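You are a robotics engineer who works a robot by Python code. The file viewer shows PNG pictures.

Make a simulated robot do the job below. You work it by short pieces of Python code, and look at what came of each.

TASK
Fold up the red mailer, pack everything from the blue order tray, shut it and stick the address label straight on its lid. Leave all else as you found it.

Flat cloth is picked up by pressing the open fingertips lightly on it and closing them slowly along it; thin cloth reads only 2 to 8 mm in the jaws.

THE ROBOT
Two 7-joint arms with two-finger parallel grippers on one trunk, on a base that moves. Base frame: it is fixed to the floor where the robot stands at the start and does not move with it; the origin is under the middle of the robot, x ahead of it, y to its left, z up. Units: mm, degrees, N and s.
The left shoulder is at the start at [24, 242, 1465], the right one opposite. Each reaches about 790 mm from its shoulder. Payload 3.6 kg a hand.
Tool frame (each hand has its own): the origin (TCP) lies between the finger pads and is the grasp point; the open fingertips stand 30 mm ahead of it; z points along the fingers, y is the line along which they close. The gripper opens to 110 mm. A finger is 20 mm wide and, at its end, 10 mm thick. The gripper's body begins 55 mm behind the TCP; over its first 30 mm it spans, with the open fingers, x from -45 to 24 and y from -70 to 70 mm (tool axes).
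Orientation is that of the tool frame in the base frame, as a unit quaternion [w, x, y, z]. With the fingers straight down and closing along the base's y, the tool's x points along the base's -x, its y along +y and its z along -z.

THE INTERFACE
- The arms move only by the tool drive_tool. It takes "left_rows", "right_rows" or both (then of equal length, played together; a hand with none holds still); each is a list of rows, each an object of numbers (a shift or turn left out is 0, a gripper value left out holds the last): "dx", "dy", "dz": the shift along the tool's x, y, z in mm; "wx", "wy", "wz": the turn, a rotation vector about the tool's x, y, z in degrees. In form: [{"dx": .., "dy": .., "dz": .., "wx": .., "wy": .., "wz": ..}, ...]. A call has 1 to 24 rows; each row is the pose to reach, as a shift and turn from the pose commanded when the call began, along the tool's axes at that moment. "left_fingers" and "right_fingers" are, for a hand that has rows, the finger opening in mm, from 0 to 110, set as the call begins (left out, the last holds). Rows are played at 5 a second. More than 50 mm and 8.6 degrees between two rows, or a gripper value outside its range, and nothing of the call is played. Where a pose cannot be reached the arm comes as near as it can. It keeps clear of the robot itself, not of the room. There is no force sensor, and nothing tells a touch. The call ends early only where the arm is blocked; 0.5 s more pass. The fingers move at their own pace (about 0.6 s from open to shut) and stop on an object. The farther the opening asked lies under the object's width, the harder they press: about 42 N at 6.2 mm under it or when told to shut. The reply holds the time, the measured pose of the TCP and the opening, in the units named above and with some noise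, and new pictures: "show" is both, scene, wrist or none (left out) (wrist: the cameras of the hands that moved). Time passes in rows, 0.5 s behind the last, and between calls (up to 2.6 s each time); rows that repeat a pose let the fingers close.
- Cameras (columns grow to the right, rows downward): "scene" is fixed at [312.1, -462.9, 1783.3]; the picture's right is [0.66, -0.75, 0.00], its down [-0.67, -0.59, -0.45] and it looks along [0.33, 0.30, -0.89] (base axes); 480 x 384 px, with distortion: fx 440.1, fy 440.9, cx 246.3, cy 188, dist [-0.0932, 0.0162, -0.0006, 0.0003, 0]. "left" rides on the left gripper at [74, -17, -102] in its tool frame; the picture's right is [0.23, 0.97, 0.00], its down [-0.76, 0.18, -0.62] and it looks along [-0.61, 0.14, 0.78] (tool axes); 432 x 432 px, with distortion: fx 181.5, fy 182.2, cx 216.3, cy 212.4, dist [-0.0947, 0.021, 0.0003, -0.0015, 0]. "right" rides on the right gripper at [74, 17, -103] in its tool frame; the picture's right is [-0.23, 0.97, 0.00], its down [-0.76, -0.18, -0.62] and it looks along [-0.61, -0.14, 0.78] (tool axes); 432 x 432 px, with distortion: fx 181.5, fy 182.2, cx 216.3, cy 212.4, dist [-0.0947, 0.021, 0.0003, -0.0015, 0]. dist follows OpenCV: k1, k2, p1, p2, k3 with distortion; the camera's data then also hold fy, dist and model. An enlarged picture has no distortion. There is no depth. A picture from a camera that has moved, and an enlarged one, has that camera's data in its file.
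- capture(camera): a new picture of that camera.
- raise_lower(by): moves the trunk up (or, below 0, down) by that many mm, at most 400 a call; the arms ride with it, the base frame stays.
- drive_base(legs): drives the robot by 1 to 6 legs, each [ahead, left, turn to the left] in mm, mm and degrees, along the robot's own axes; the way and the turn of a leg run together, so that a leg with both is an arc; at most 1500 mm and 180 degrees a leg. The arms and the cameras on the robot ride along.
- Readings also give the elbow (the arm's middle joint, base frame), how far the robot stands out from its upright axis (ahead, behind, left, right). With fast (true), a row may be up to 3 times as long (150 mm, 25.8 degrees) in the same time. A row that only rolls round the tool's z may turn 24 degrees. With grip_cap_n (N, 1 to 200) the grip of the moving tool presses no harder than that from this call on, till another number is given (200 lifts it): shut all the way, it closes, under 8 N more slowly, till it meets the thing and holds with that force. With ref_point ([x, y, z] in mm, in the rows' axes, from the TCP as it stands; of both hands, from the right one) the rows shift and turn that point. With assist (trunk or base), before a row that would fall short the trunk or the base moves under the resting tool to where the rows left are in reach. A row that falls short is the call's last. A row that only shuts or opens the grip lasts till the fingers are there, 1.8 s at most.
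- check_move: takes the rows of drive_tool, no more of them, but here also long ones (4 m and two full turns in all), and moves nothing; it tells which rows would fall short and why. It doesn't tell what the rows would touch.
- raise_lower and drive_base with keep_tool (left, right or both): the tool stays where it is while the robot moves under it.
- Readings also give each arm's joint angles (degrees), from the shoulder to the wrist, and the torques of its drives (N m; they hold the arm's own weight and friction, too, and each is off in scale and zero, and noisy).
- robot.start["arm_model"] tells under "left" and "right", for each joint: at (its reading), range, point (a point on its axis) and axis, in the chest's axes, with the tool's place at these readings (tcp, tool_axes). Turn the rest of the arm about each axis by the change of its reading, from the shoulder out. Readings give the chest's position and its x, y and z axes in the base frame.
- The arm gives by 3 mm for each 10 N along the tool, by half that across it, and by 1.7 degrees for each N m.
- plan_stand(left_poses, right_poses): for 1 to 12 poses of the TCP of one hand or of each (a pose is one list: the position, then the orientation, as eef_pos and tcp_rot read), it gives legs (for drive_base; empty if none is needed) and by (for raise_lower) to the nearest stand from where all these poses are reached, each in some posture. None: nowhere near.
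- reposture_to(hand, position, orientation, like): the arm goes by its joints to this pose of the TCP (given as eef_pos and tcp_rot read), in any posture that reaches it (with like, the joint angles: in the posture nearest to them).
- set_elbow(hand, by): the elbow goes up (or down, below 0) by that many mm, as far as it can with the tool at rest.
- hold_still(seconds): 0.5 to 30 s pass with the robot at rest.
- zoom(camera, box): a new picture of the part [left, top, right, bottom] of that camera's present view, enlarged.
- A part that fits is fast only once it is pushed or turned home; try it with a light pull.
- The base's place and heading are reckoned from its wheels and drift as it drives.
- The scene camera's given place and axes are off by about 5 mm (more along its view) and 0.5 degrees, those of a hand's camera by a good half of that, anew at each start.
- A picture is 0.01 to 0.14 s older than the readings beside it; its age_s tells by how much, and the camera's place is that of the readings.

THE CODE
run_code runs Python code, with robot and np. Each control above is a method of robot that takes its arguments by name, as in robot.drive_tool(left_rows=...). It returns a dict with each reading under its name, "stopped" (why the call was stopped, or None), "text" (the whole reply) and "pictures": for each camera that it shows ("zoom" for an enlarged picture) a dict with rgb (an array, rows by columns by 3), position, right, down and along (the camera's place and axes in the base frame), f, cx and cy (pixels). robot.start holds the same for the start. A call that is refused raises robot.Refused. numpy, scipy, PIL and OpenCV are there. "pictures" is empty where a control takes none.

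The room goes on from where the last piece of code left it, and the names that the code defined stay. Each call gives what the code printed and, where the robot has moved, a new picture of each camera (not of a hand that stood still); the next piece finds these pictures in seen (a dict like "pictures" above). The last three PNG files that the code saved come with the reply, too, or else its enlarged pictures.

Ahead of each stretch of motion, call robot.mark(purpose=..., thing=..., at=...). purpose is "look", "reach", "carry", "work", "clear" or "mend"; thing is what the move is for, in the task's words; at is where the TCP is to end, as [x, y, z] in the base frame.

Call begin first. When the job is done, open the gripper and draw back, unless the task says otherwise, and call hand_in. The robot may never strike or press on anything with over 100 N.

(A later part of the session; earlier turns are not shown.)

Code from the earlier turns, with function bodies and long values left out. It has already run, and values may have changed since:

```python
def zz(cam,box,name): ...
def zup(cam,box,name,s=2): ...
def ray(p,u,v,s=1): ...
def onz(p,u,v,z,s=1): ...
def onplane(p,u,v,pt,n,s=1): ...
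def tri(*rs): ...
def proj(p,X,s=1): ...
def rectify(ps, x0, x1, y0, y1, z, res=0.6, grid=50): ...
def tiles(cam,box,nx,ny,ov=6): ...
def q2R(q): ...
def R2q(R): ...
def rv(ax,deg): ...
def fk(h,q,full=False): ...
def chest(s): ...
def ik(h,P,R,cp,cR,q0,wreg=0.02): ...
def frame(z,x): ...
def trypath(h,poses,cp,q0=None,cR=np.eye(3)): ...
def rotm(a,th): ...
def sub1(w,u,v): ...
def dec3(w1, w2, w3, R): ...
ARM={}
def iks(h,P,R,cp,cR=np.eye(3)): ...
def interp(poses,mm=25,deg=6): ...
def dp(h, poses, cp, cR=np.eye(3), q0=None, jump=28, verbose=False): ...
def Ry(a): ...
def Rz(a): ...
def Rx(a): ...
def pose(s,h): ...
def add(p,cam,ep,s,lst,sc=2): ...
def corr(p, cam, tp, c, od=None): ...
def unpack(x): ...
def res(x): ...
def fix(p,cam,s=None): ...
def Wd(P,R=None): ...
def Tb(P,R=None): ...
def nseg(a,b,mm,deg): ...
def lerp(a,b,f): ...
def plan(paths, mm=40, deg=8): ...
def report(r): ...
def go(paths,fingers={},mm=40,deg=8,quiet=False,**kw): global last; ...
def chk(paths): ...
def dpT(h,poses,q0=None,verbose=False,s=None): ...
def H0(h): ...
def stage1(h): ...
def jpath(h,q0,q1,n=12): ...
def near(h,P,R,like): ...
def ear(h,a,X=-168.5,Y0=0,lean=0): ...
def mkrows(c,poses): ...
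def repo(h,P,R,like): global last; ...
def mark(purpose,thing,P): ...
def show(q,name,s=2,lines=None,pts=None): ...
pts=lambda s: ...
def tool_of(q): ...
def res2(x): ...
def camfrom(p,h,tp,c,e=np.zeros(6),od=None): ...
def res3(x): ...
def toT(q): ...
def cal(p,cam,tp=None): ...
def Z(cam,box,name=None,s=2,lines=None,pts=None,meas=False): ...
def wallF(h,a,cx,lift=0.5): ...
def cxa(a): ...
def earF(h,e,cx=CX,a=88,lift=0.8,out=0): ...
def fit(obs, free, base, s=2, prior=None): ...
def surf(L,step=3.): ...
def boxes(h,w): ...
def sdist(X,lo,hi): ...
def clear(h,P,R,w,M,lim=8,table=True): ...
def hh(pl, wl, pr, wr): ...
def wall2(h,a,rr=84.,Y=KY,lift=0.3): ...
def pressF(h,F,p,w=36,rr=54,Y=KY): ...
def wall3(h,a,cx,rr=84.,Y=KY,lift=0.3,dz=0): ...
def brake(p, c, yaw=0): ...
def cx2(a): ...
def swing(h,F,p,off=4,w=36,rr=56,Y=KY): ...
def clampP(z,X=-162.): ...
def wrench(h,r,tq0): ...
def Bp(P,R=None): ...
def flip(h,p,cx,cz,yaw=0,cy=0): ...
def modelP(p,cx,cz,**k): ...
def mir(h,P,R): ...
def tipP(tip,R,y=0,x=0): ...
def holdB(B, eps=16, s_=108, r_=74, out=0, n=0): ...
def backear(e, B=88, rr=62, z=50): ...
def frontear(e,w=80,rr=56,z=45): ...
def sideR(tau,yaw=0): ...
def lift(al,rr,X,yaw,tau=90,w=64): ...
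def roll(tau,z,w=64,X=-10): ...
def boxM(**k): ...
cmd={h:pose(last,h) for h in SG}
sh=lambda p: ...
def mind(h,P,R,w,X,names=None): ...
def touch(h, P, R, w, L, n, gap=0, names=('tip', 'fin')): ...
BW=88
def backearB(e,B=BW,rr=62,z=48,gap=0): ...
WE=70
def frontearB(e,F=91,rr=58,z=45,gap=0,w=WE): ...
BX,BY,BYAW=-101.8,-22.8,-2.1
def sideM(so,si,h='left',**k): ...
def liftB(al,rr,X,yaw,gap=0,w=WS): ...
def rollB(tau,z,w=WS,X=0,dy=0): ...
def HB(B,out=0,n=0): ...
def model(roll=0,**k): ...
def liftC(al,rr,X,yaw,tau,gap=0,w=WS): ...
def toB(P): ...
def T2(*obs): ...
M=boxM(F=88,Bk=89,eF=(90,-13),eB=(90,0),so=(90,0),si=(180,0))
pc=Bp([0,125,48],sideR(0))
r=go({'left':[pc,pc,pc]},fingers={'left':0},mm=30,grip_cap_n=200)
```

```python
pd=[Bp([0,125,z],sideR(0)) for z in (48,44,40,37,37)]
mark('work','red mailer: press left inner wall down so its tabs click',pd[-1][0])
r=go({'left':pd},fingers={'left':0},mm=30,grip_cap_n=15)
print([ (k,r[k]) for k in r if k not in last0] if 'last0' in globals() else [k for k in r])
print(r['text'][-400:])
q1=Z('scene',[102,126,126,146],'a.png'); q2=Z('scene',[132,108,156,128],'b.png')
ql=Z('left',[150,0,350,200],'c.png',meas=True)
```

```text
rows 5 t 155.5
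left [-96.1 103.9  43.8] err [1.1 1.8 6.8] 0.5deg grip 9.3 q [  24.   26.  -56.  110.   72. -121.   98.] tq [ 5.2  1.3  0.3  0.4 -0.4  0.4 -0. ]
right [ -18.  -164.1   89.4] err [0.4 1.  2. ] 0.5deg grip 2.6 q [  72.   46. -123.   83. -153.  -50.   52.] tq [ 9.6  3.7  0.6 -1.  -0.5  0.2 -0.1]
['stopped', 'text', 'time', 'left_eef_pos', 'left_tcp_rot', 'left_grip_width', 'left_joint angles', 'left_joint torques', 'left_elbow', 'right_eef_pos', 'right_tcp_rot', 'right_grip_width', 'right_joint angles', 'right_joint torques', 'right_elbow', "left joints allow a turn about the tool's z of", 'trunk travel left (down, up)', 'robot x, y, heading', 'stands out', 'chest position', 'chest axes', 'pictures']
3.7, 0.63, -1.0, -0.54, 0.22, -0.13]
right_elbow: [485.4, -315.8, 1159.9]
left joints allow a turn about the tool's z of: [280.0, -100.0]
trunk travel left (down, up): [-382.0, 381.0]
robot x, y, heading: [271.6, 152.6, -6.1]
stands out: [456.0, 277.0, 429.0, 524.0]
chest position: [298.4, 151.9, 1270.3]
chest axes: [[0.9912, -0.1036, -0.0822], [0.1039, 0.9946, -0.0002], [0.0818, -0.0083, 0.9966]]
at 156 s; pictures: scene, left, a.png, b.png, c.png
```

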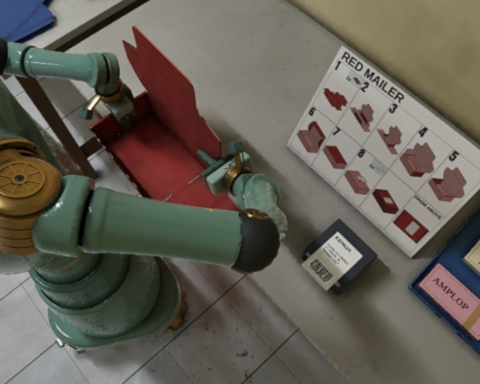

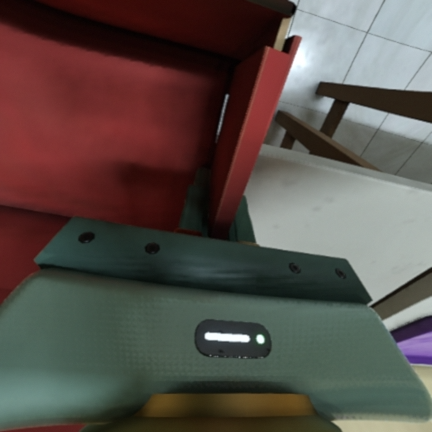

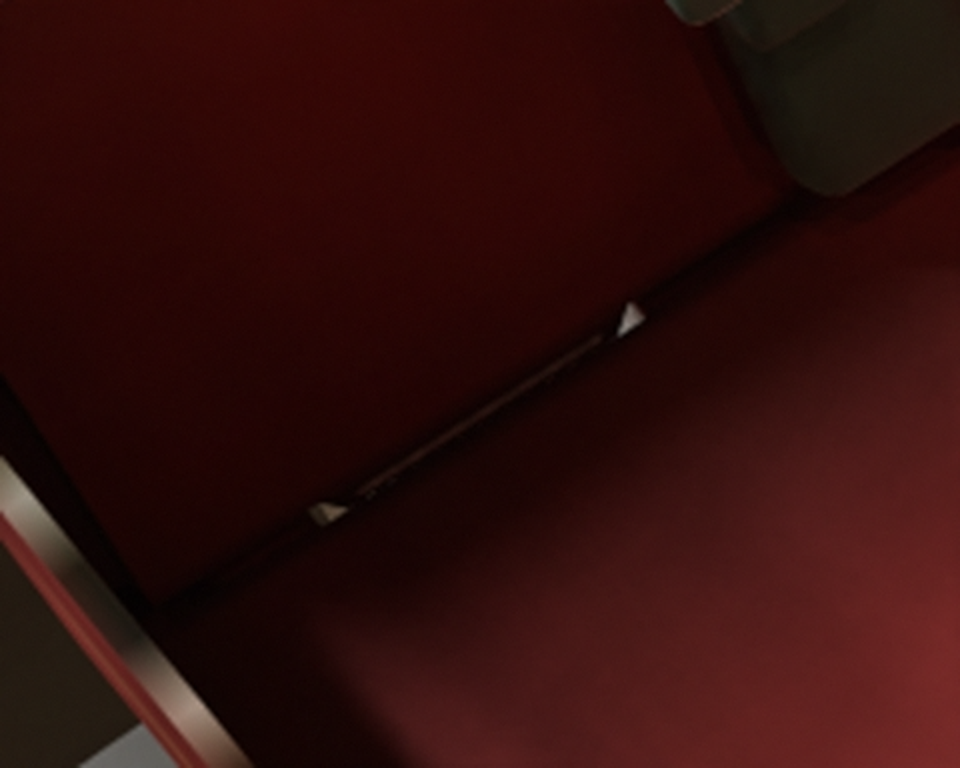

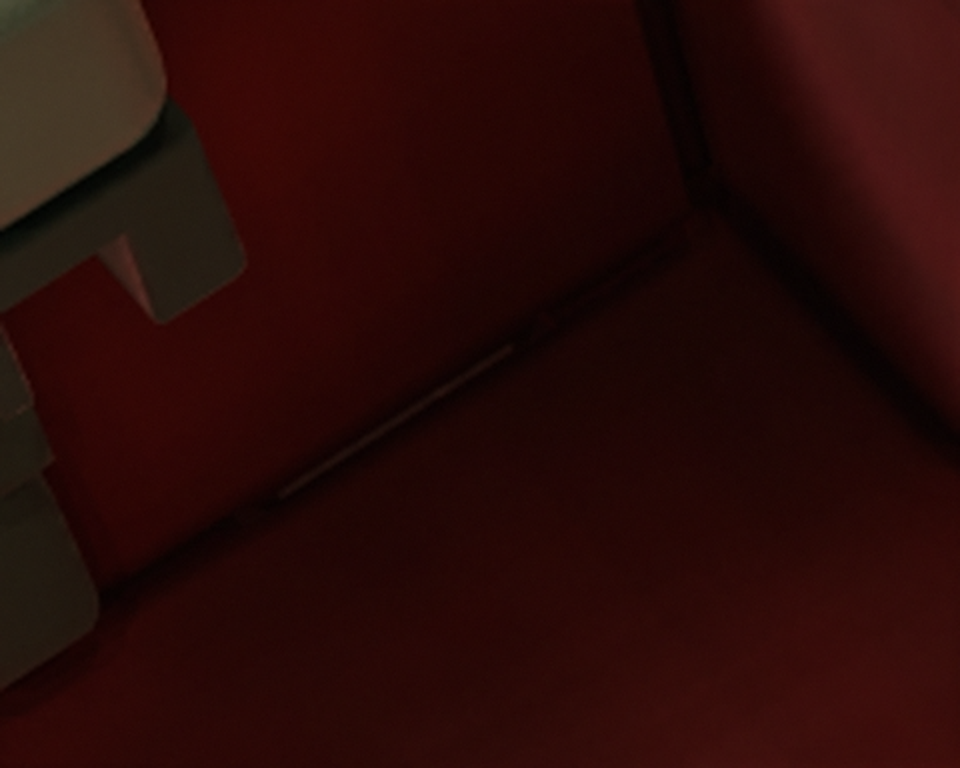

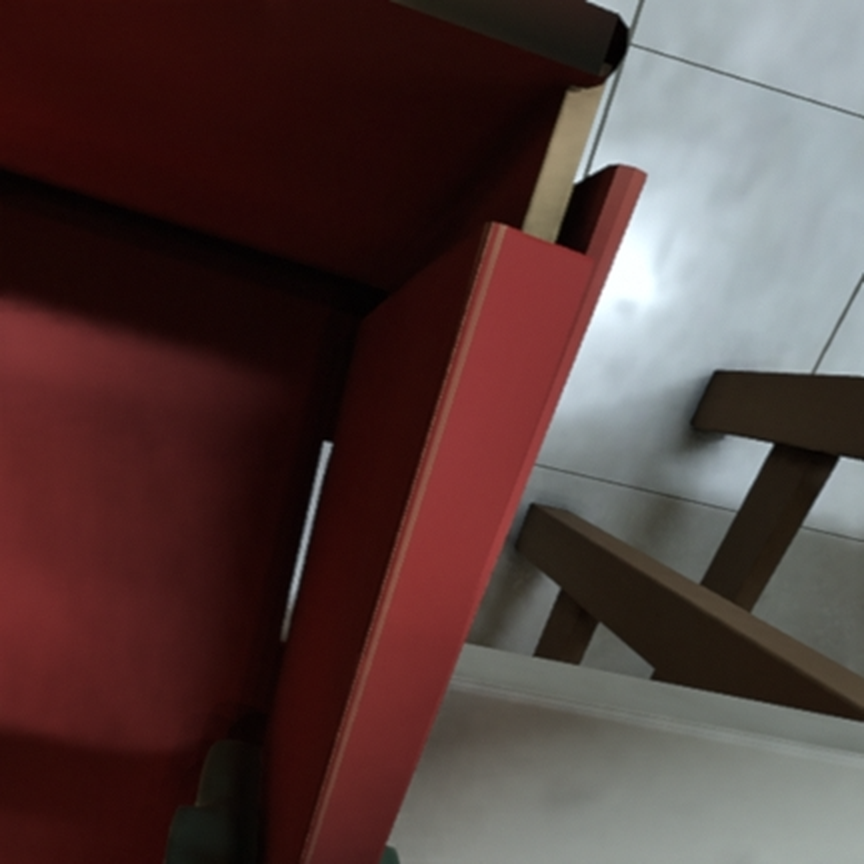

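```python
pd=[Bp([0,125.5,z],sideR(0)) for z in (34,32,32)]
r=go({'left':pd},mm=30)
print('click' in r['text'].lower())
q1=Z('scene',[102,126,126,146],'a.png'); q2=Z('scene',[132,108,156,128],'b.png')
ql=Z('left',[150,0,350,200],'c.png',meas=True)
```

```text
rows 3 t 156.4
left [-95.7 103.1  41.7] err [1.5 0.5 9.7] 0.5deg grip 9.1 q [  24.   26.  -56.  109.   71. -120.   97.] tq [ 3.1  1.2 -0.5 -0.1  0.1  0.5 -0. ]
right [ -18.  -164.2   89.4] err [0.4 0.9 2. ] 0.5deg grip 2.6 q [  72.   46. -123.   83. -153.  -50.   52.] tq [ 9.4  3.7  0.9 -1.2 -0.2 -0.  -0.2]
False
at 156 s; pictures: scene, left, a.png, b.png, c.png
```

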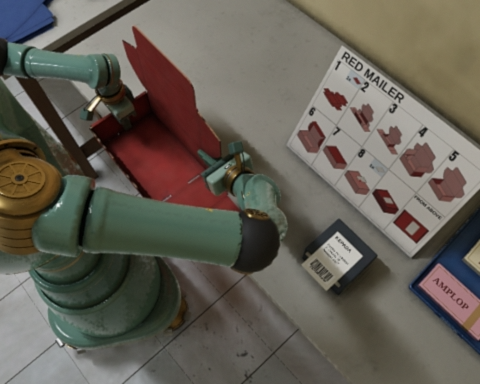

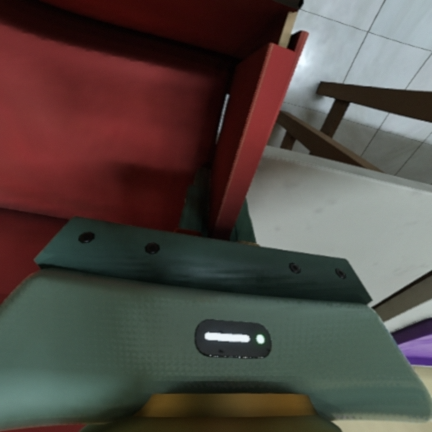

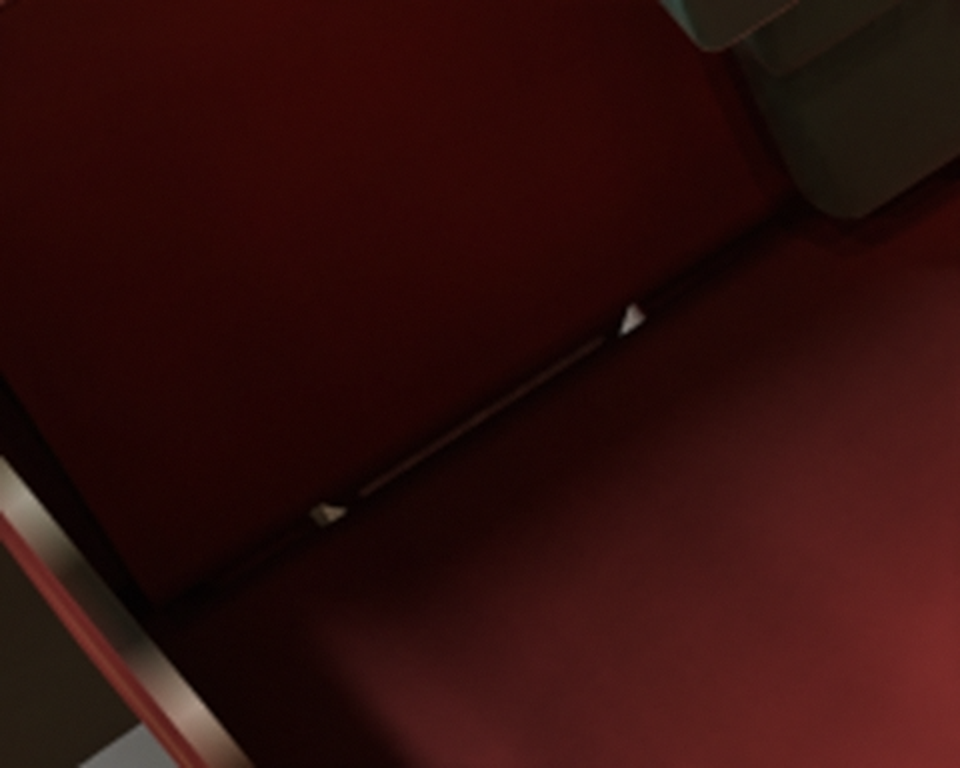

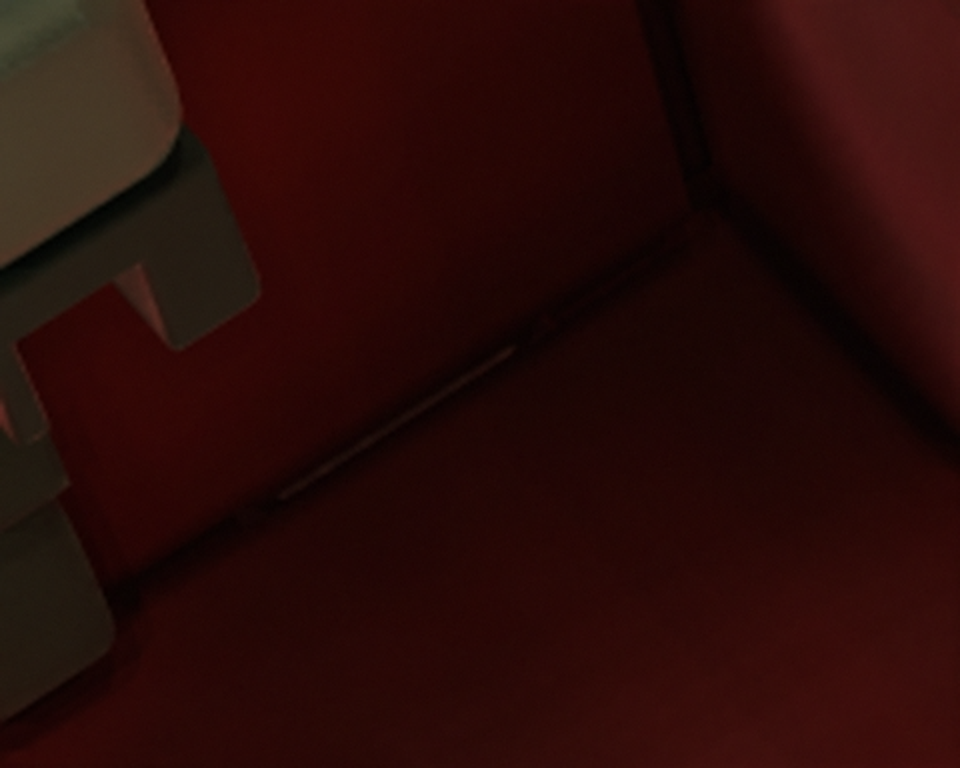

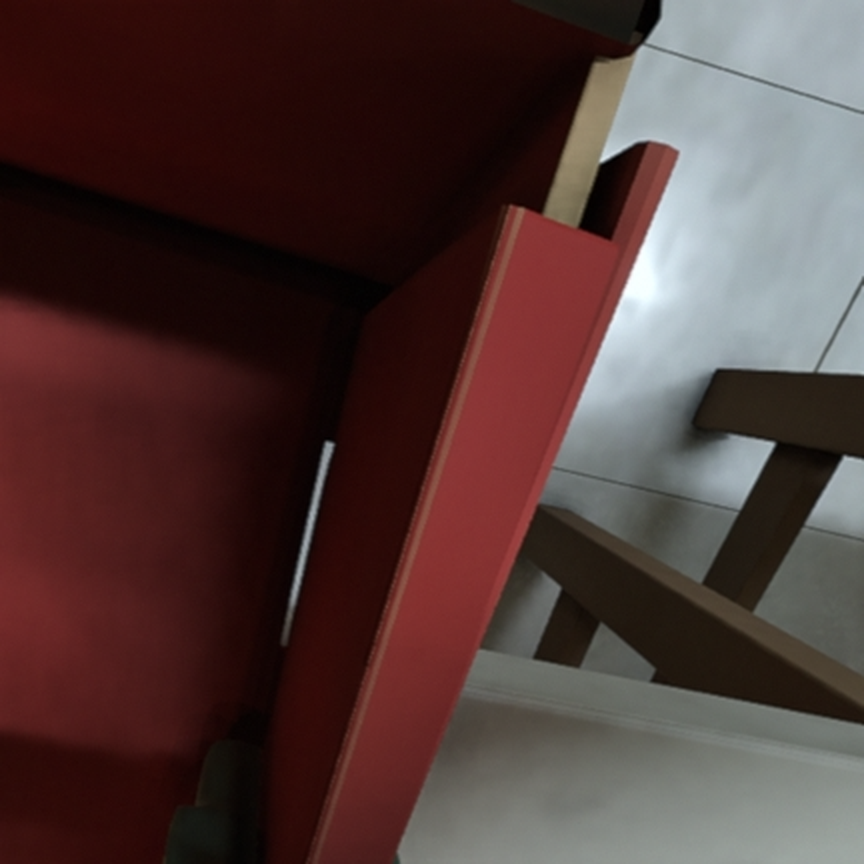

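```python
pu=Bp([0.5,125.5,41.5],sideR(0))
mark('work','red mailer: check that the left tabs hold',pu[0])
r=go({'left':[pu]},mm=30,quiet=True)
r=go({'left':[pu]},fingers={'left':26},mm=30)
q1=Z('scene',[102,126,126,146],'a.png'); q2=Z('scene',[80,75,180,155],'b.png')
ql=Z('left',[150,0,350,200],'c.png',meas=True)
```

```text
rows 1 t 157.5
left [-96.9 103.5  42.2] err [-0.2  0.9  0.7] 0.2deg grip 26.0 q [  24.   26.  -56.  110.   72. -121.   98.] tq [12.  -0.1  2.8  4.1 -0.   0.  -0. ]
right [ -17.9 -164.4   89.6] err [0.4 0.7 2.2] 0.4deg grip 2.6 q [  71.   46. -123.   83. -153.  -50.   52.] tq [10.2  3.1  1.1 -1.2 -0.1  0.2 -0.1]
at 158 s; pictures: scene, left, a.png, b.png, c.png
```

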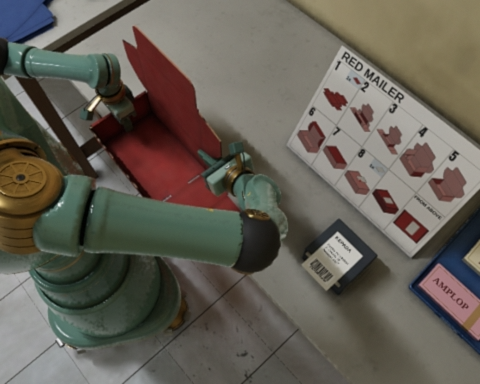

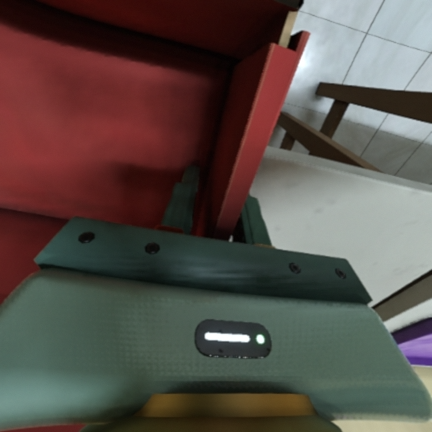

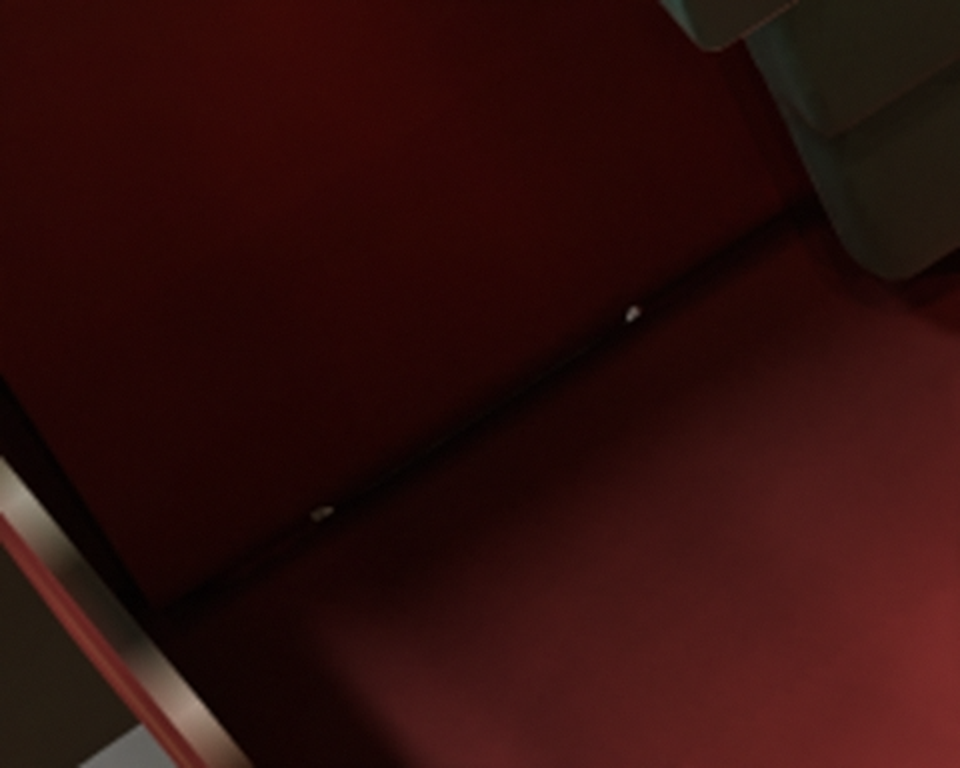

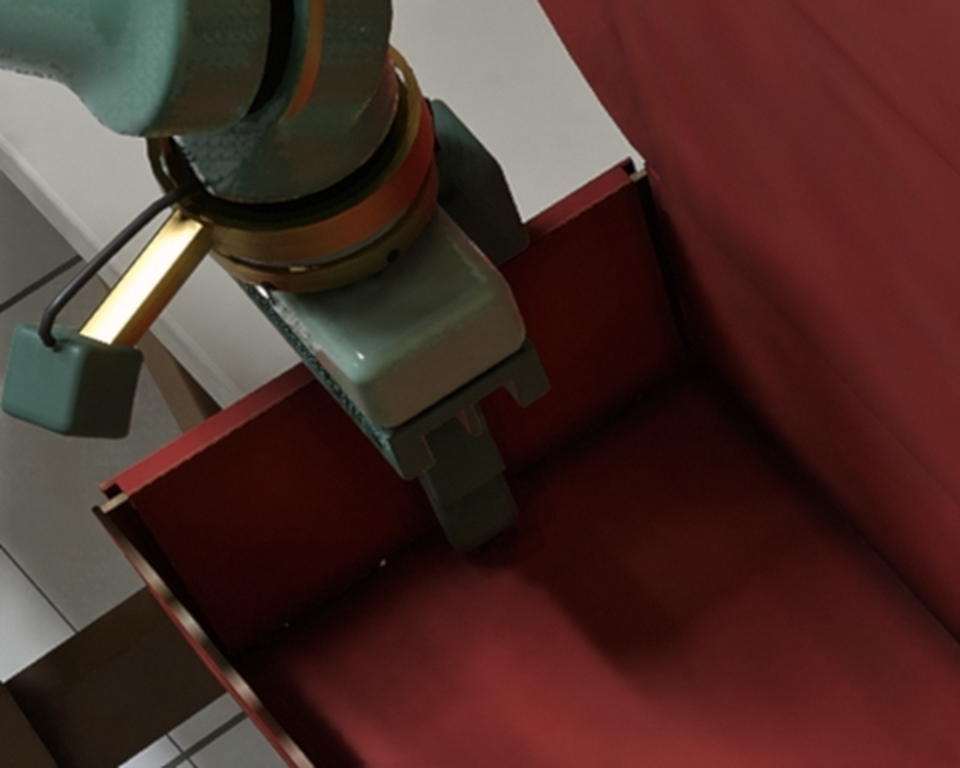

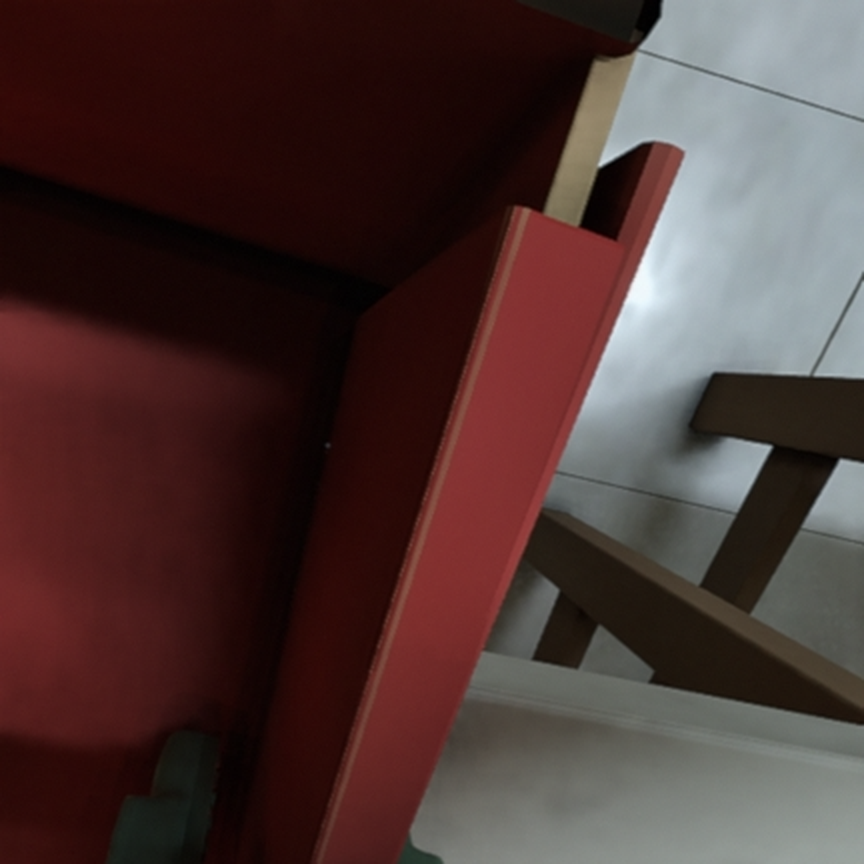

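```python
print(BW,WE)
def isposes(v):
    try: return isinstance(v,list) and len(v)>1 and len(v[0])==2 and np.shape(v[0][1])==(3,3)
    except Exception: return False
for n,v in list(globals().items()):
    if isposes(v): print(n,len(v),v[0][0].round(0),v[-1][0].round(0))
```

```text
88 70
a1 13 [475. 160. 780.] [500. 160. 847.]
a2 13 [462. 160. 857.] [491. 110. 857.]
a3 25 [475. 270. 780.] [626. 270. 916.]
a4 25 [687. 190. 840.] [604. 190. 828.]
appL 2 [-200.  340.  190.] [-240.  230.   90.]
seq 16 [-126. -127.   85.] [-107.    0.   81.]
offR 7 [-119. -127.   57.] [-162.  -20.   28.]
off1 4 [-119. -127.   57.] [-155. -122.  102.]
off2 4 [-205. -105.  100.] [-162.  -20.   28.]
offL 5 [-119.  135.   57.] [-190.  365.  125.]
hold 3 [-110.  230.  125.] [-35.  85.  42.]
rel 3 [-175.  -30.   20.] [-240. -140.   10.]
preR 4 [-246. -215.    4.] [-205. -270.    1.]
preL 4 [-50. 130. 110.] [-215.  270.    1.]
seqL 14 [114. 202.  71.] [-77. 102.  75.]
seqS 10 [-77. 102.  75.] [-10.  96.  45.]
out 3 [-161.  103.   77.] [-172.  175.   88.]
wayR 3 [-215. -352.   14.] [ -77. -249.  105.]
sweep 13 [ 16. 183.  69.] [-53.  48.  74.]
wayL 5 [-180.  313.   10.] [ 16. 183.  69.]
back 4 [-69.  63.  73.] [-79. 153.  85.]
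sw2 6 [-252.  166.   74.] [-167.  103.   74.]
way 4 [-215.  235.   80.] [-175.  202.  -53.]
p1 2 [-217.  165.   74.] [-185.  175.   74.]
p2 6 [-203.  173.   74.] [-175.   65.   74.]
lifts 8 [-81. 222. -53.] [  0. 160.  88.]
rolls 7 [  0. 153.  96.] [  0. 100.  46.]
l2 4 [-166.  192.   44.] [-110.  153.   60.]
pa 4 [-101.  166.   67.] [-96. 132.  96.]
pb 3 [-98.  82.  89.] [-98.  82.  49.]
pd 3 [-97. 103.  34.] [-97. 103.  32.]
at 158 s; pictures: none, as the robot has not moved
```

```python
np.set_printoptions(precision=1,suppress=True,linewidth=160)
def pp(L,box=False):
    for P,R in L:
        if box: R=Rz(-BYAW)@R; P=toB(P)
        print('  P',P.round(0),'tip',(P+R@[0,0,30]).round(0),'z',(R[:,2]*100).round(0),'x',(R[:,0]*100).round(0))
for n in ['sweep','back','sw2','p1','p2','way']:
    print(n); pp(globals()[n],True)
print('right now'); pp([Tb(*cmd['right'])],True)
print(ARM['right']['lo'],ARM['right']['hi'])
qr=Z('right',[0,0,432,432],'a.png',meas=True,lines=list(boxM(F=87,Bk=89,eF=(90,-13),eB=(90,0),so=(90,0),si=(180,0),by=BY+1).values()))
qs=Z('scene',[60,0,300,240],'b.png',lines=list(boxM(F=87,Bk=89,eF=(90,-13),eB=(90,0),so=(90,0),si=(180,0),by=BY+1).values()))
```

```text
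sweep
  P [110. 210.  69.] tip [110. 189.  48.] z [  1. -71. -71.] x [ -1.  71. -71.]
  P [ 80. 213.  69.] tip [ 80. 192.  48.] z [  1. -70. -72.] x [ -1.  72. -70.]
  P [ 64. 209.  70.] tip [ 64. 188.  48.] z [  0. -69. -73.] x [ -1.  73. -69.]
  P [ 49. 200.  70.] tip [ 49. 180.  48.] z [  0. -68. -73.] x [ -1.  73. -68.]
  P [ 37. 188.  70.] tip [ 37. 168.  48.] z [  0. -67. -74.] x [ -1.  74. -67.]
  P [ 25. 172.  71.] tip [ 29. 153.  48.] z [ 13. -63. -76.] x [-16.  75. -65.]
  P [ 16. 155.  71.] tip [ 24. 137.  48.] z [ 24. -57. -78.] x [-31.  72. -62.]
  P [ 13. 136.  72.] tip [ 23. 121.  48.] z [ 34. -50. -80.] x [-45.  66. -60.]
  P [ 15. 117.  73.] tip [ 27. 105.  48.] z [ 41. -40. -82.] x [-58.  57. -58.]
  P [ 21. 100.  73.] tip [35. 91. 48.] z [ 46. -30. -83.] x [-70.  45. -55.]
  P [30. 87. 73.] tip [44. 81. 48.] z [ 49. -21. -85.] x [-78.  33. -53.]
  P [38. 78. 74.] tip [53. 74. 48.] z [ 49. -14. -86.] x [-83.  23. -51.]
  P [46. 73. 74.] tip [61. 70. 48.] z [ 49.  -8. -87.] x [-85.  14. -50.]
back
  P [30. 87. 73.] tip [44. 81. 48.] z [ 49. -21. -85.] x [-78.  33. -53.]
  P [ 15. 117.  73.] tip [ 27. 105.  48.] z [ 41. -40. -82.] x [-58.  57. -58.]
  P [ 16. 161.  77.] tip [ 26. 146.  53.] z [ 34. -50. -80.] x [-45.  66. -60.]
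  P [ 16. 176.  85.] tip [ 27. 161.  61.] z [ 34. -50. -80.] x [-45.  66. -60.]
sw2
  P [-157.  184.   74.] tip [-157.  176.   45.] z [  0. -26. -97.] x [ -0.  97. -26.]
  P [-118.  191.   74.] tip [-118.  183.   45.] z [  0. -26. -97.] x [ -0.  97. -26.]
  P [-94. 182.  74.] tip [-94. 174.  45.] z [  0. -26. -97.] x [ -0.  97. -26.]
  P [-77. 165.  74.] tip [-77. 157.  45.] z [  0. -26. -97.] x [ -0.  97. -26.]
  P [-69. 142.  74.] tip [-69. 134.  45.] z [  0. -26. -97.] x [ -0.  97. -26.]
  P [-70. 123.  74.] tip [-70. 115.  45.] z [  0. -26. -97.] x [ -0.  97. -26.]
p1
  P [-122.  184.   74.] tip [-122.  176.   45.] z [  0. -26. -97.] x [ -0.  97. -26.]
  P [-90. 194.  74.] tip [-90. 187.  45.] z [  0. -26. -97.] x [ -0.  97. -26.]
p2
  P [-108.  192.   74.] tip [-108.  184.   45.] z [  0. -26. -97.] x [ -0.  97. -26.]
  P [-94. 182.  74.] tip [-94. 174.  45.] z [  0. -26. -97.] x [ -0.  97. -26.]
  P [-77. 165.  74.] tip [-77. 157.  45.] z [  0. -26. -97.] x [ -0.  97. -26.]
  P [-69. 142.  74.] tip [-69. 134.  45.] z [  0. -26. -97.] x [ -0.  97. -26.]
  P [-70. 123.  74.] tip [-70. 115.  45.] z [  0. -26. -97.] x [ -0.  97. -26.]
  P [-77.  85.  74.] tip [-77.  78.  45.] z [  0. -26. -97.] x [ -0.  97. -26.]
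way
  P [-123.  253.   80.] tip [-120.  229.   62.] z [  7. -80. -60.] x [-69.  39. -61.]
  P [-135.  260.    2.] tip [-118.  236.   -0.] z [ 57. -82.  -8.] x [-81. -54. -20.]
  P [-127.  257.  -51.] tip [-105.  235.  -51.] z [ 71. -71.  -0.] x [-71. -71.   0.]
  P [-81. 222. -53.] tip [-60. 201. -53.] z [ 71. -71.  -0.] x [-71. -71.   0.]
right now
  P [  89. -139.   87.] tip [  88. -111.   77.] z [ -2.  94. -34.] x [ 3. 34. 94.]
[ -66.  -23. -147.    2. -164. -164. -172.] [170. 147. 147. 144. 164. 164. 172.]
at 158 s; pictures: a.png, b.png
```

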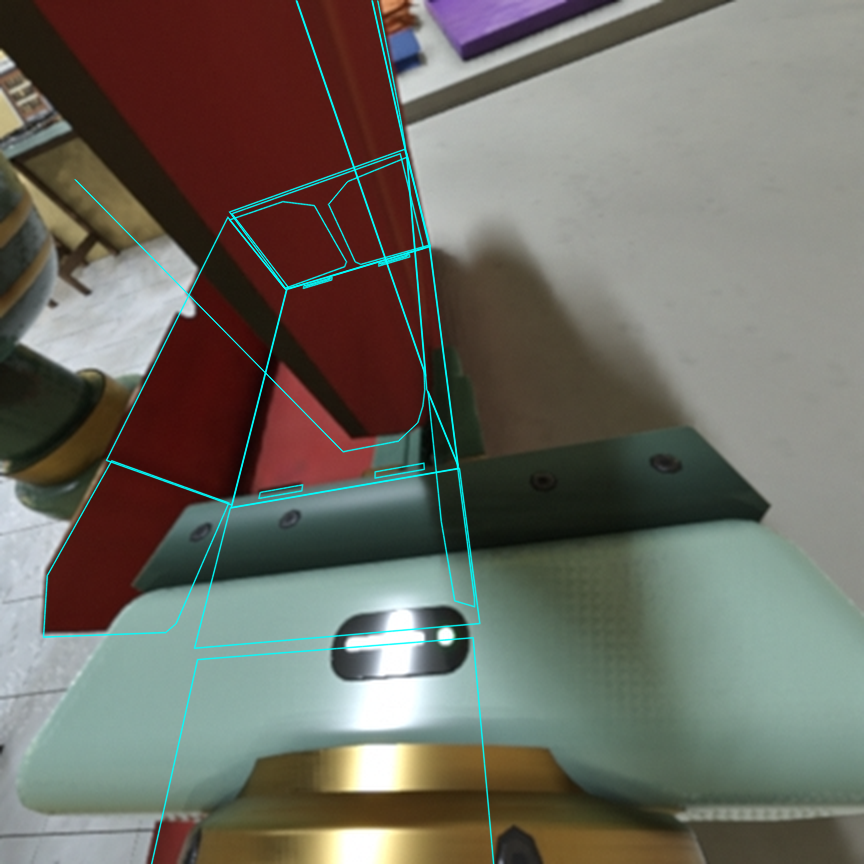

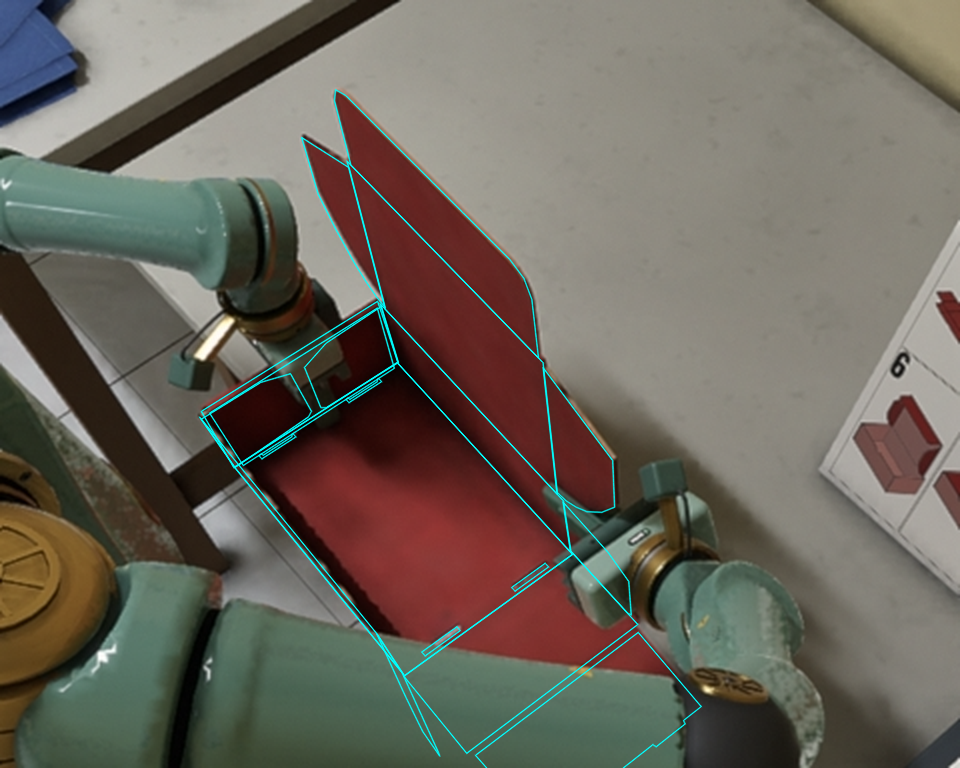

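```python
pl=Tb(*cmd['left']); pr=Tb(*cmd['right'])
mark('clear','red mailer: hand over the hold to the left wall',pr[0])
r=go({'left':[pl],'right':[pr]},fingers={'left':0,'right':30},grip_cap_n=200)
M=boxM(F=87,Bk=86,eF=(90,-13),eB=(90,0),so=(90,0),si=(180,0),by=BY+1)
qr=Z('right',[0,0,432,432],'a.png',meas=True,lines=list(M.values()))
qs=Z('scene',[60,0,300,240],'b.png',lines=list(M.values()))
```

```text
rows 1 t 158.4
left [-96.8 103.9  42. ] err [-0.1  1.3  0.5] 0.2deg grip 8.9 q [  24.   26.  -56.  110.   72. -120.   98.] tq [11.2  0.4  2.6  4.2 -0.2 -0.   0. ]
right [ -17.  -165.2   88.5] err [ 1.4 -0.1  1.1] 0.3deg grip 29.5 q [  71.   46. -123.   82. -153.  -50.   52.] tq [10.7  2.4  2.4 -0.4  0.6 -0.7 -0. ]
at 158 s; pictures: scene, right, left, a.png, b.png
```

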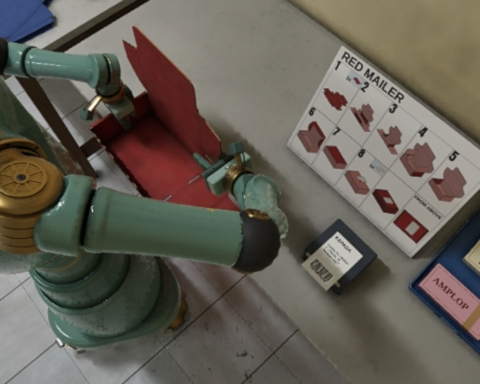

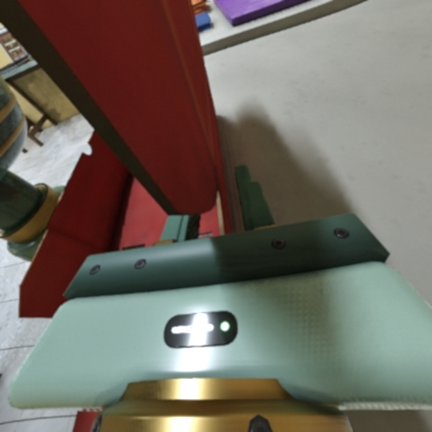

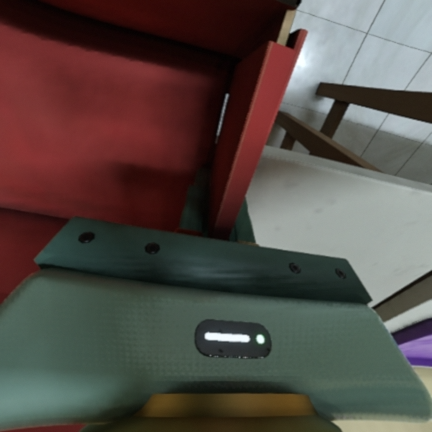

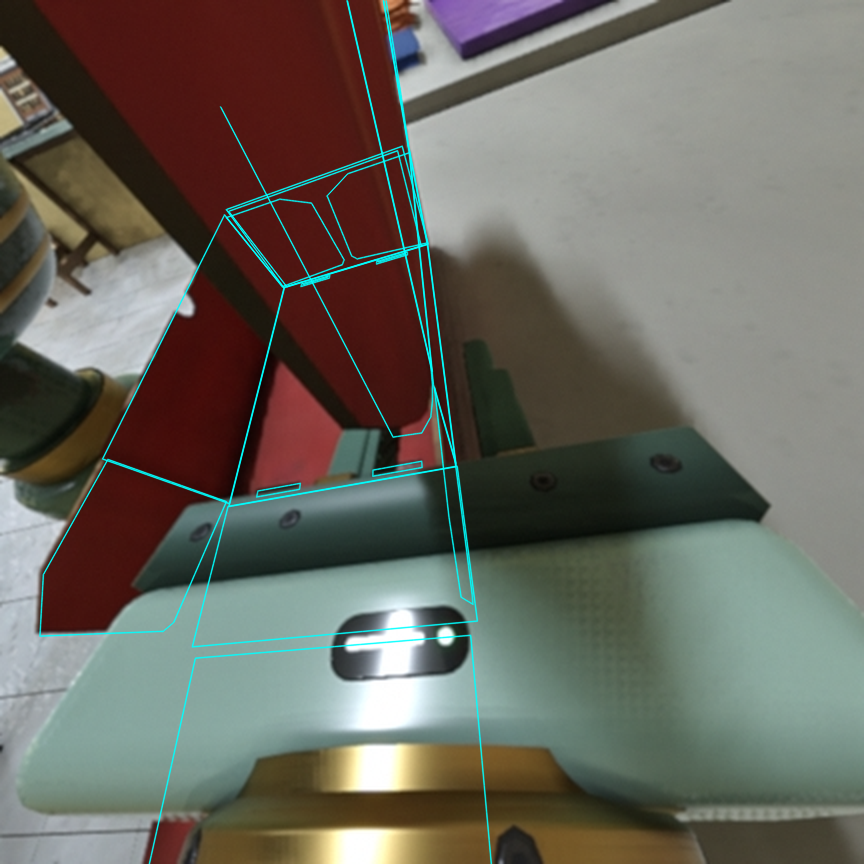

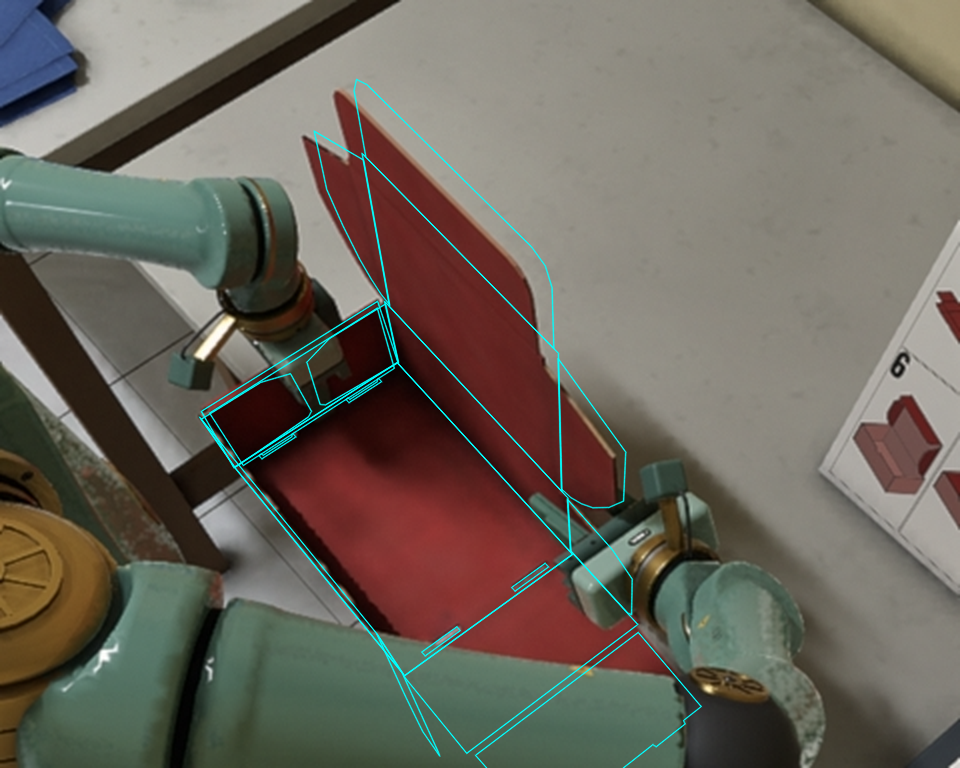

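```python
BY=-21.6
def stM(**k):
    d=dict(bx=0,F=87,Bk=89,eF=(90,-13),eB=(90,0),so=(90,0),si=(180,0),lid=-1.6); d.update(k); return model(**d)
def Rin(beta,lam=0,yaw=0):
    b=np.radians(beta); return Rz(yaw)@Ry(lam)@frame([0,np.cos(b),-np.sin(b)],[0,np.sin(b),np.cos(b)])
def slide(h,P,R,w,L,n,names,gap=0,back=20):
    X=surf(L,1.5); Bx=boxes(h,w); n=np.array(n,float); P=P+n*back
    for i in range(20):
        d=min(sdist((X-P)@R,*Bx[k]).min() for k in names)-1.2-gap
        if abs(d)<0.03: break
        P=P-n*d
    return (P,R)
WB=80
def bearR(e,gap=0,rr=60,z=48):
    er=np.radians(e); beta=np.interp(e,[0,30,60,90,166],[25,36,50,58,62]); lam=-np.interp(e,[0,90,166],[0,4,16])
    R=Rin(beta,lam); n=np.array([np.cos(er),-np.sin(er),0]); c=np.array([85.1,-124.3,z])+rr*np.array([-np.sin(er),-np.cos(er),0])
    P,R=tipP(c+n*7+R[:,2]*4,R,y=WB/2+5)
    return slide('right',P,R,WB,stM(eB=(90,e))['eBR'],n,('tip+','fin+','car+'),gap,back=6)
es=[0,15,30,45,60,75,90,105,120,135,148,158,165]
sw=[bearR(0,6,58,56)]+[bearR(e,0,60,np.interp(e,[0,45],[55,48])) for e in es[1:]]
for e,(P,R) in zip(es,sw):
    print(e,P.round(0),'pusher',(P+R@[0,WB/2+5,30]).round(0),clear('right',P,R,WB,stM(eB=(90,e)),lim=10,table=False),hh(Tb(*cmd['left']),9,Bp(P,R),WB))
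p0=Tb(*cmd['right']); p0=(toB(p0[0]),Rz(-BYAW)@p0[1])
for f in np.linspace(0,1,6):
    P,R=lerp(p0,sw[0],f); print(f,clear('right',P,R,WB,stM(),lim=10,table=False),clear('right',P,R,30,stM(),lim=4,table=False))
chk({'right':[Bp(*p) for p in sw]})
```

```text
0 [  53. -206.   67.] pusher [  98. -179.   54.] [('tip+', 'eBR', 6.0), ('fin+', 'eBR', 6.1)] (235.1, 'body', 'tip-')
15 [  32. -207.   65.] pusher [  78. -181.   51.] [('tip+', 'eBR', 0.0), ('fin+', 'eBR', 6.7)] (237.7, 'body', 'tip-')
30 [  18. -202.   65.] pusher [  64. -178.   48.] [('tip+', 'eBR', 1.7)] (235.2, 'body', 'tip-')
45 [   5. -194.   64.] pusher [  51. -172.   45.] [('tip+', 'eBR', 1.6)] (229.6, 'body', 'tip+')
60 [  -7. -181.   66.] pusher [  39. -162.   45.] [('tip+', 'eBR', 0.4)] (219.1, 'body', 'tip+')
75 [ -16. -167.   66.] pusher [  31. -149.   45.] [('tip+', 'eBR', 1.7)] (197.3, 'body', 'cam')
90 [ -21. -150.   67.] pusher [  25. -134.   45.] [('tip+', 'eBR', 1.5)] (171.0, 'body', 'cam')
105 [ -23. -134.   65.] pusher [  24. -119.   45.] [('fin-', 'front', 7.0), ('fin-', 'eFR', 7.0), ('tip+', 'eBR', 1.4)] (153.4, 'body', 'cam')
120 [ -21. -118.   63.] pusher [  28. -103.   45.] [('fin-', 'front', 6.9), ('fin-', 'eFR', 7.1), ('car-', 'eFR', 8.9), ('tip+', 'eBR', 0.8)] (135.3, 'body', 'cam')
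135 [ -14. -103.   62.] pusher [ 35. -88.  45.] [('car-', 'front', 6.5), ('car-', 'eFR', 7.8), ('tip+', 'eBR', 1.5), ('fin+', 'eBR', 8.7)] (118.1, 'body', 'cam')
148 [ -5. -92.  60.] pusher [ 45. -77.  45.] [('tip+', 'eBR', 0.7), ('fin+', 'eBR', 7.2)] (104.8, 'body', 'cam')
158 [  5. -84.  59.] pusher [ 55. -70.  45.] [('tip+', 'eBR', 0.8), ('fin+', 'eBR', 5.6)] (95.8, 'body', 'cam')
165 [ 12. -81.  58.] pusher [ 63. -67.  45.] [('tip+', 'eBR', 0.7), ('fin+', 'eBR', 4.7)] (91.0, 'body', 'cam')
0.0 [('bump', 'eBR', 2.9), ('rail', 'wingR', 6.9), ('cam', 'wingR', 0.0)] [('bump', 'eBR', 2.9), ('cam', 'wingR', 0.0)]
0.2 [] []
0.4 [] [('tip+', 'eBR', 2.2), ('fin+', 'eBR', 2.4)]
0.6000000000000001 [] [('tip+', 'eBR', -4.8), ('fin+', 'eBR', -4.7)]
0.8 [] [('tip+', 'eBR', -0.8), ('fin+', 'eBR', -6.6)]
1.0 [('tip+', 'eBR', 6.0), ('fin+', 'eBR', 6.1)] [('fin+', 'eBR', 0.5)]
right hand would fall short: row 12, 13 (row 12: joint 5 at its end (1 is at the shoulder); short by 5.0 mm and 1.0 degrees; another posture of the arm reaches the last pose; with assist the robot looks for a place from which the rows are in reach)
at 158 s; pictures: scene
```

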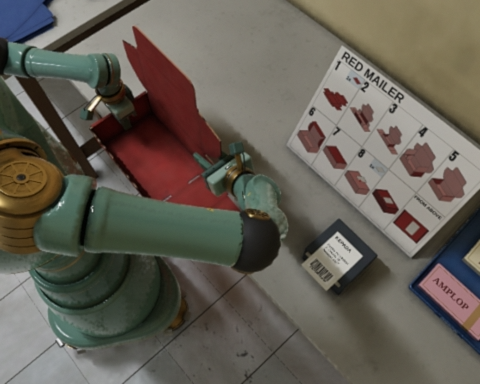

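```python
def bearR(e,gap=0,rr=60,z=48,be=62,le=16,ye=0):
    er=np.radians(e); beta=np.interp(e,[0,30,60,90,166],[25,min(36,be),min(50,be),min(58,be),be]); lam=-np.interp(e,[0,90,166],[0,4,le])
    R=Rin(beta,lam,np.interp(e,[60,166],[0,ye])); n=np.array([np.cos(er),-np.sin(er),0]); c=np.array([85.1,-124.3,z])+rr*np.array([-np.sin(er),-np.cos(er),0])
    P,R=tipP(c+n*7+R[:,2]*4,R,y=WB/2+5)
    return slide('right',P,R,WB,stM(eB=(90,e))['eBR'],n,('tip+','fin+','car+'),gap,back=6)
for be,le,ye in [(50,16,0),(45,10,-10),(55,10,-15),(62,8,0),(62,8,-20),(75,16,0),(75,14,-20),(62,16,15)]:
    s=[bearR(0,6,58,56)]+[bearR(e,0,60,np.interp(e,[0,45],[55,48]),be,le,ye) for e in es[1:]]
    print(be,le,ye,[c for e,(P,R) in zip(es,s) for c in clear('right',P,R,WB,stM(eB=(90,e)),lim=6,table=False) if c[1]!='eBR' or c[0][-1]!='+'])
    chk({'right':[Bp(*p) for p in s]})
```

```text
50 16 0 []
every row is in reach
45 10 -10 [('car-', 'eFR', 3.9), ('rail', 'eFR', 5.8), ('car-', 'front', 4.0), ('car-', 'eFR', 4.5), ('body', 'eFR', 5.6), ('body', 'eFR', 5.7)]
every row is in reach
55 10 -15 [('fin-', 'front', 5.7), ('fin-', 'eFR', 5.8), ('fin-', 'front', 4.6), ('fin-', 'eFR', 4.8), ('car-', 'eFR', 5.3), ('car-', 'front', 1.9), ('car-', 'eFR', 5.0), ('rail', 'eFR', 4.8)]
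right hand would fall short: row 12, 13 (row 12: joint 5 at its end (1 is at the shoulder); short by 12.0 mm and 2.0 degrees; another posture of the arm reaches the last pose; with assist the robot looks for a place from which the rows are in reach)
62 8 0 []
every row is in reach
62 8 -20 [('fin-', 'front', 5.2), ('fin-', 'eFR', 5.3), ('fin-', 'front', 3.8), ('fin-', 'eFR', 4.7)]
right hand would fall short: row 10, 11, 12, 13 (row 10: joint 5 at its end (1 is at the shoulder); short by 14.0 mm and 2.0 degrees; another posture of the arm reaches the last pose; with assist the robot looks for a place from which the rows are in reach)
75 16 0 []
right hand would fall short: row 10, 11, 12, 13 (row 10: joint 5 at its end (1 is at the shoulder); short by 6.0 mm and 1.0 degrees; another posture of the arm reaches the last pose; with assist the robot looks for a place from which the rows are in reach)
75 14 -20 [('fin-', 'front', 4.2), ('fin-', 'eFR', 4.4), ('fin-', 'front', 2.7), ('car-', 'front', 5.3)]
right hand would fall short: row 9, 10, 11, 12, 13 (row 9: joint 5 at its end (1 is at the shoulder); short by 14.0 mm and 3.0 degrees; another posture of the arm reaches the last pose; with assist the robot looks for a place from which the rows are in reach)
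62 16 15 [('body', 'wingR', 3.7)]
every row is in reach
at 158 s; pictures: scene
```

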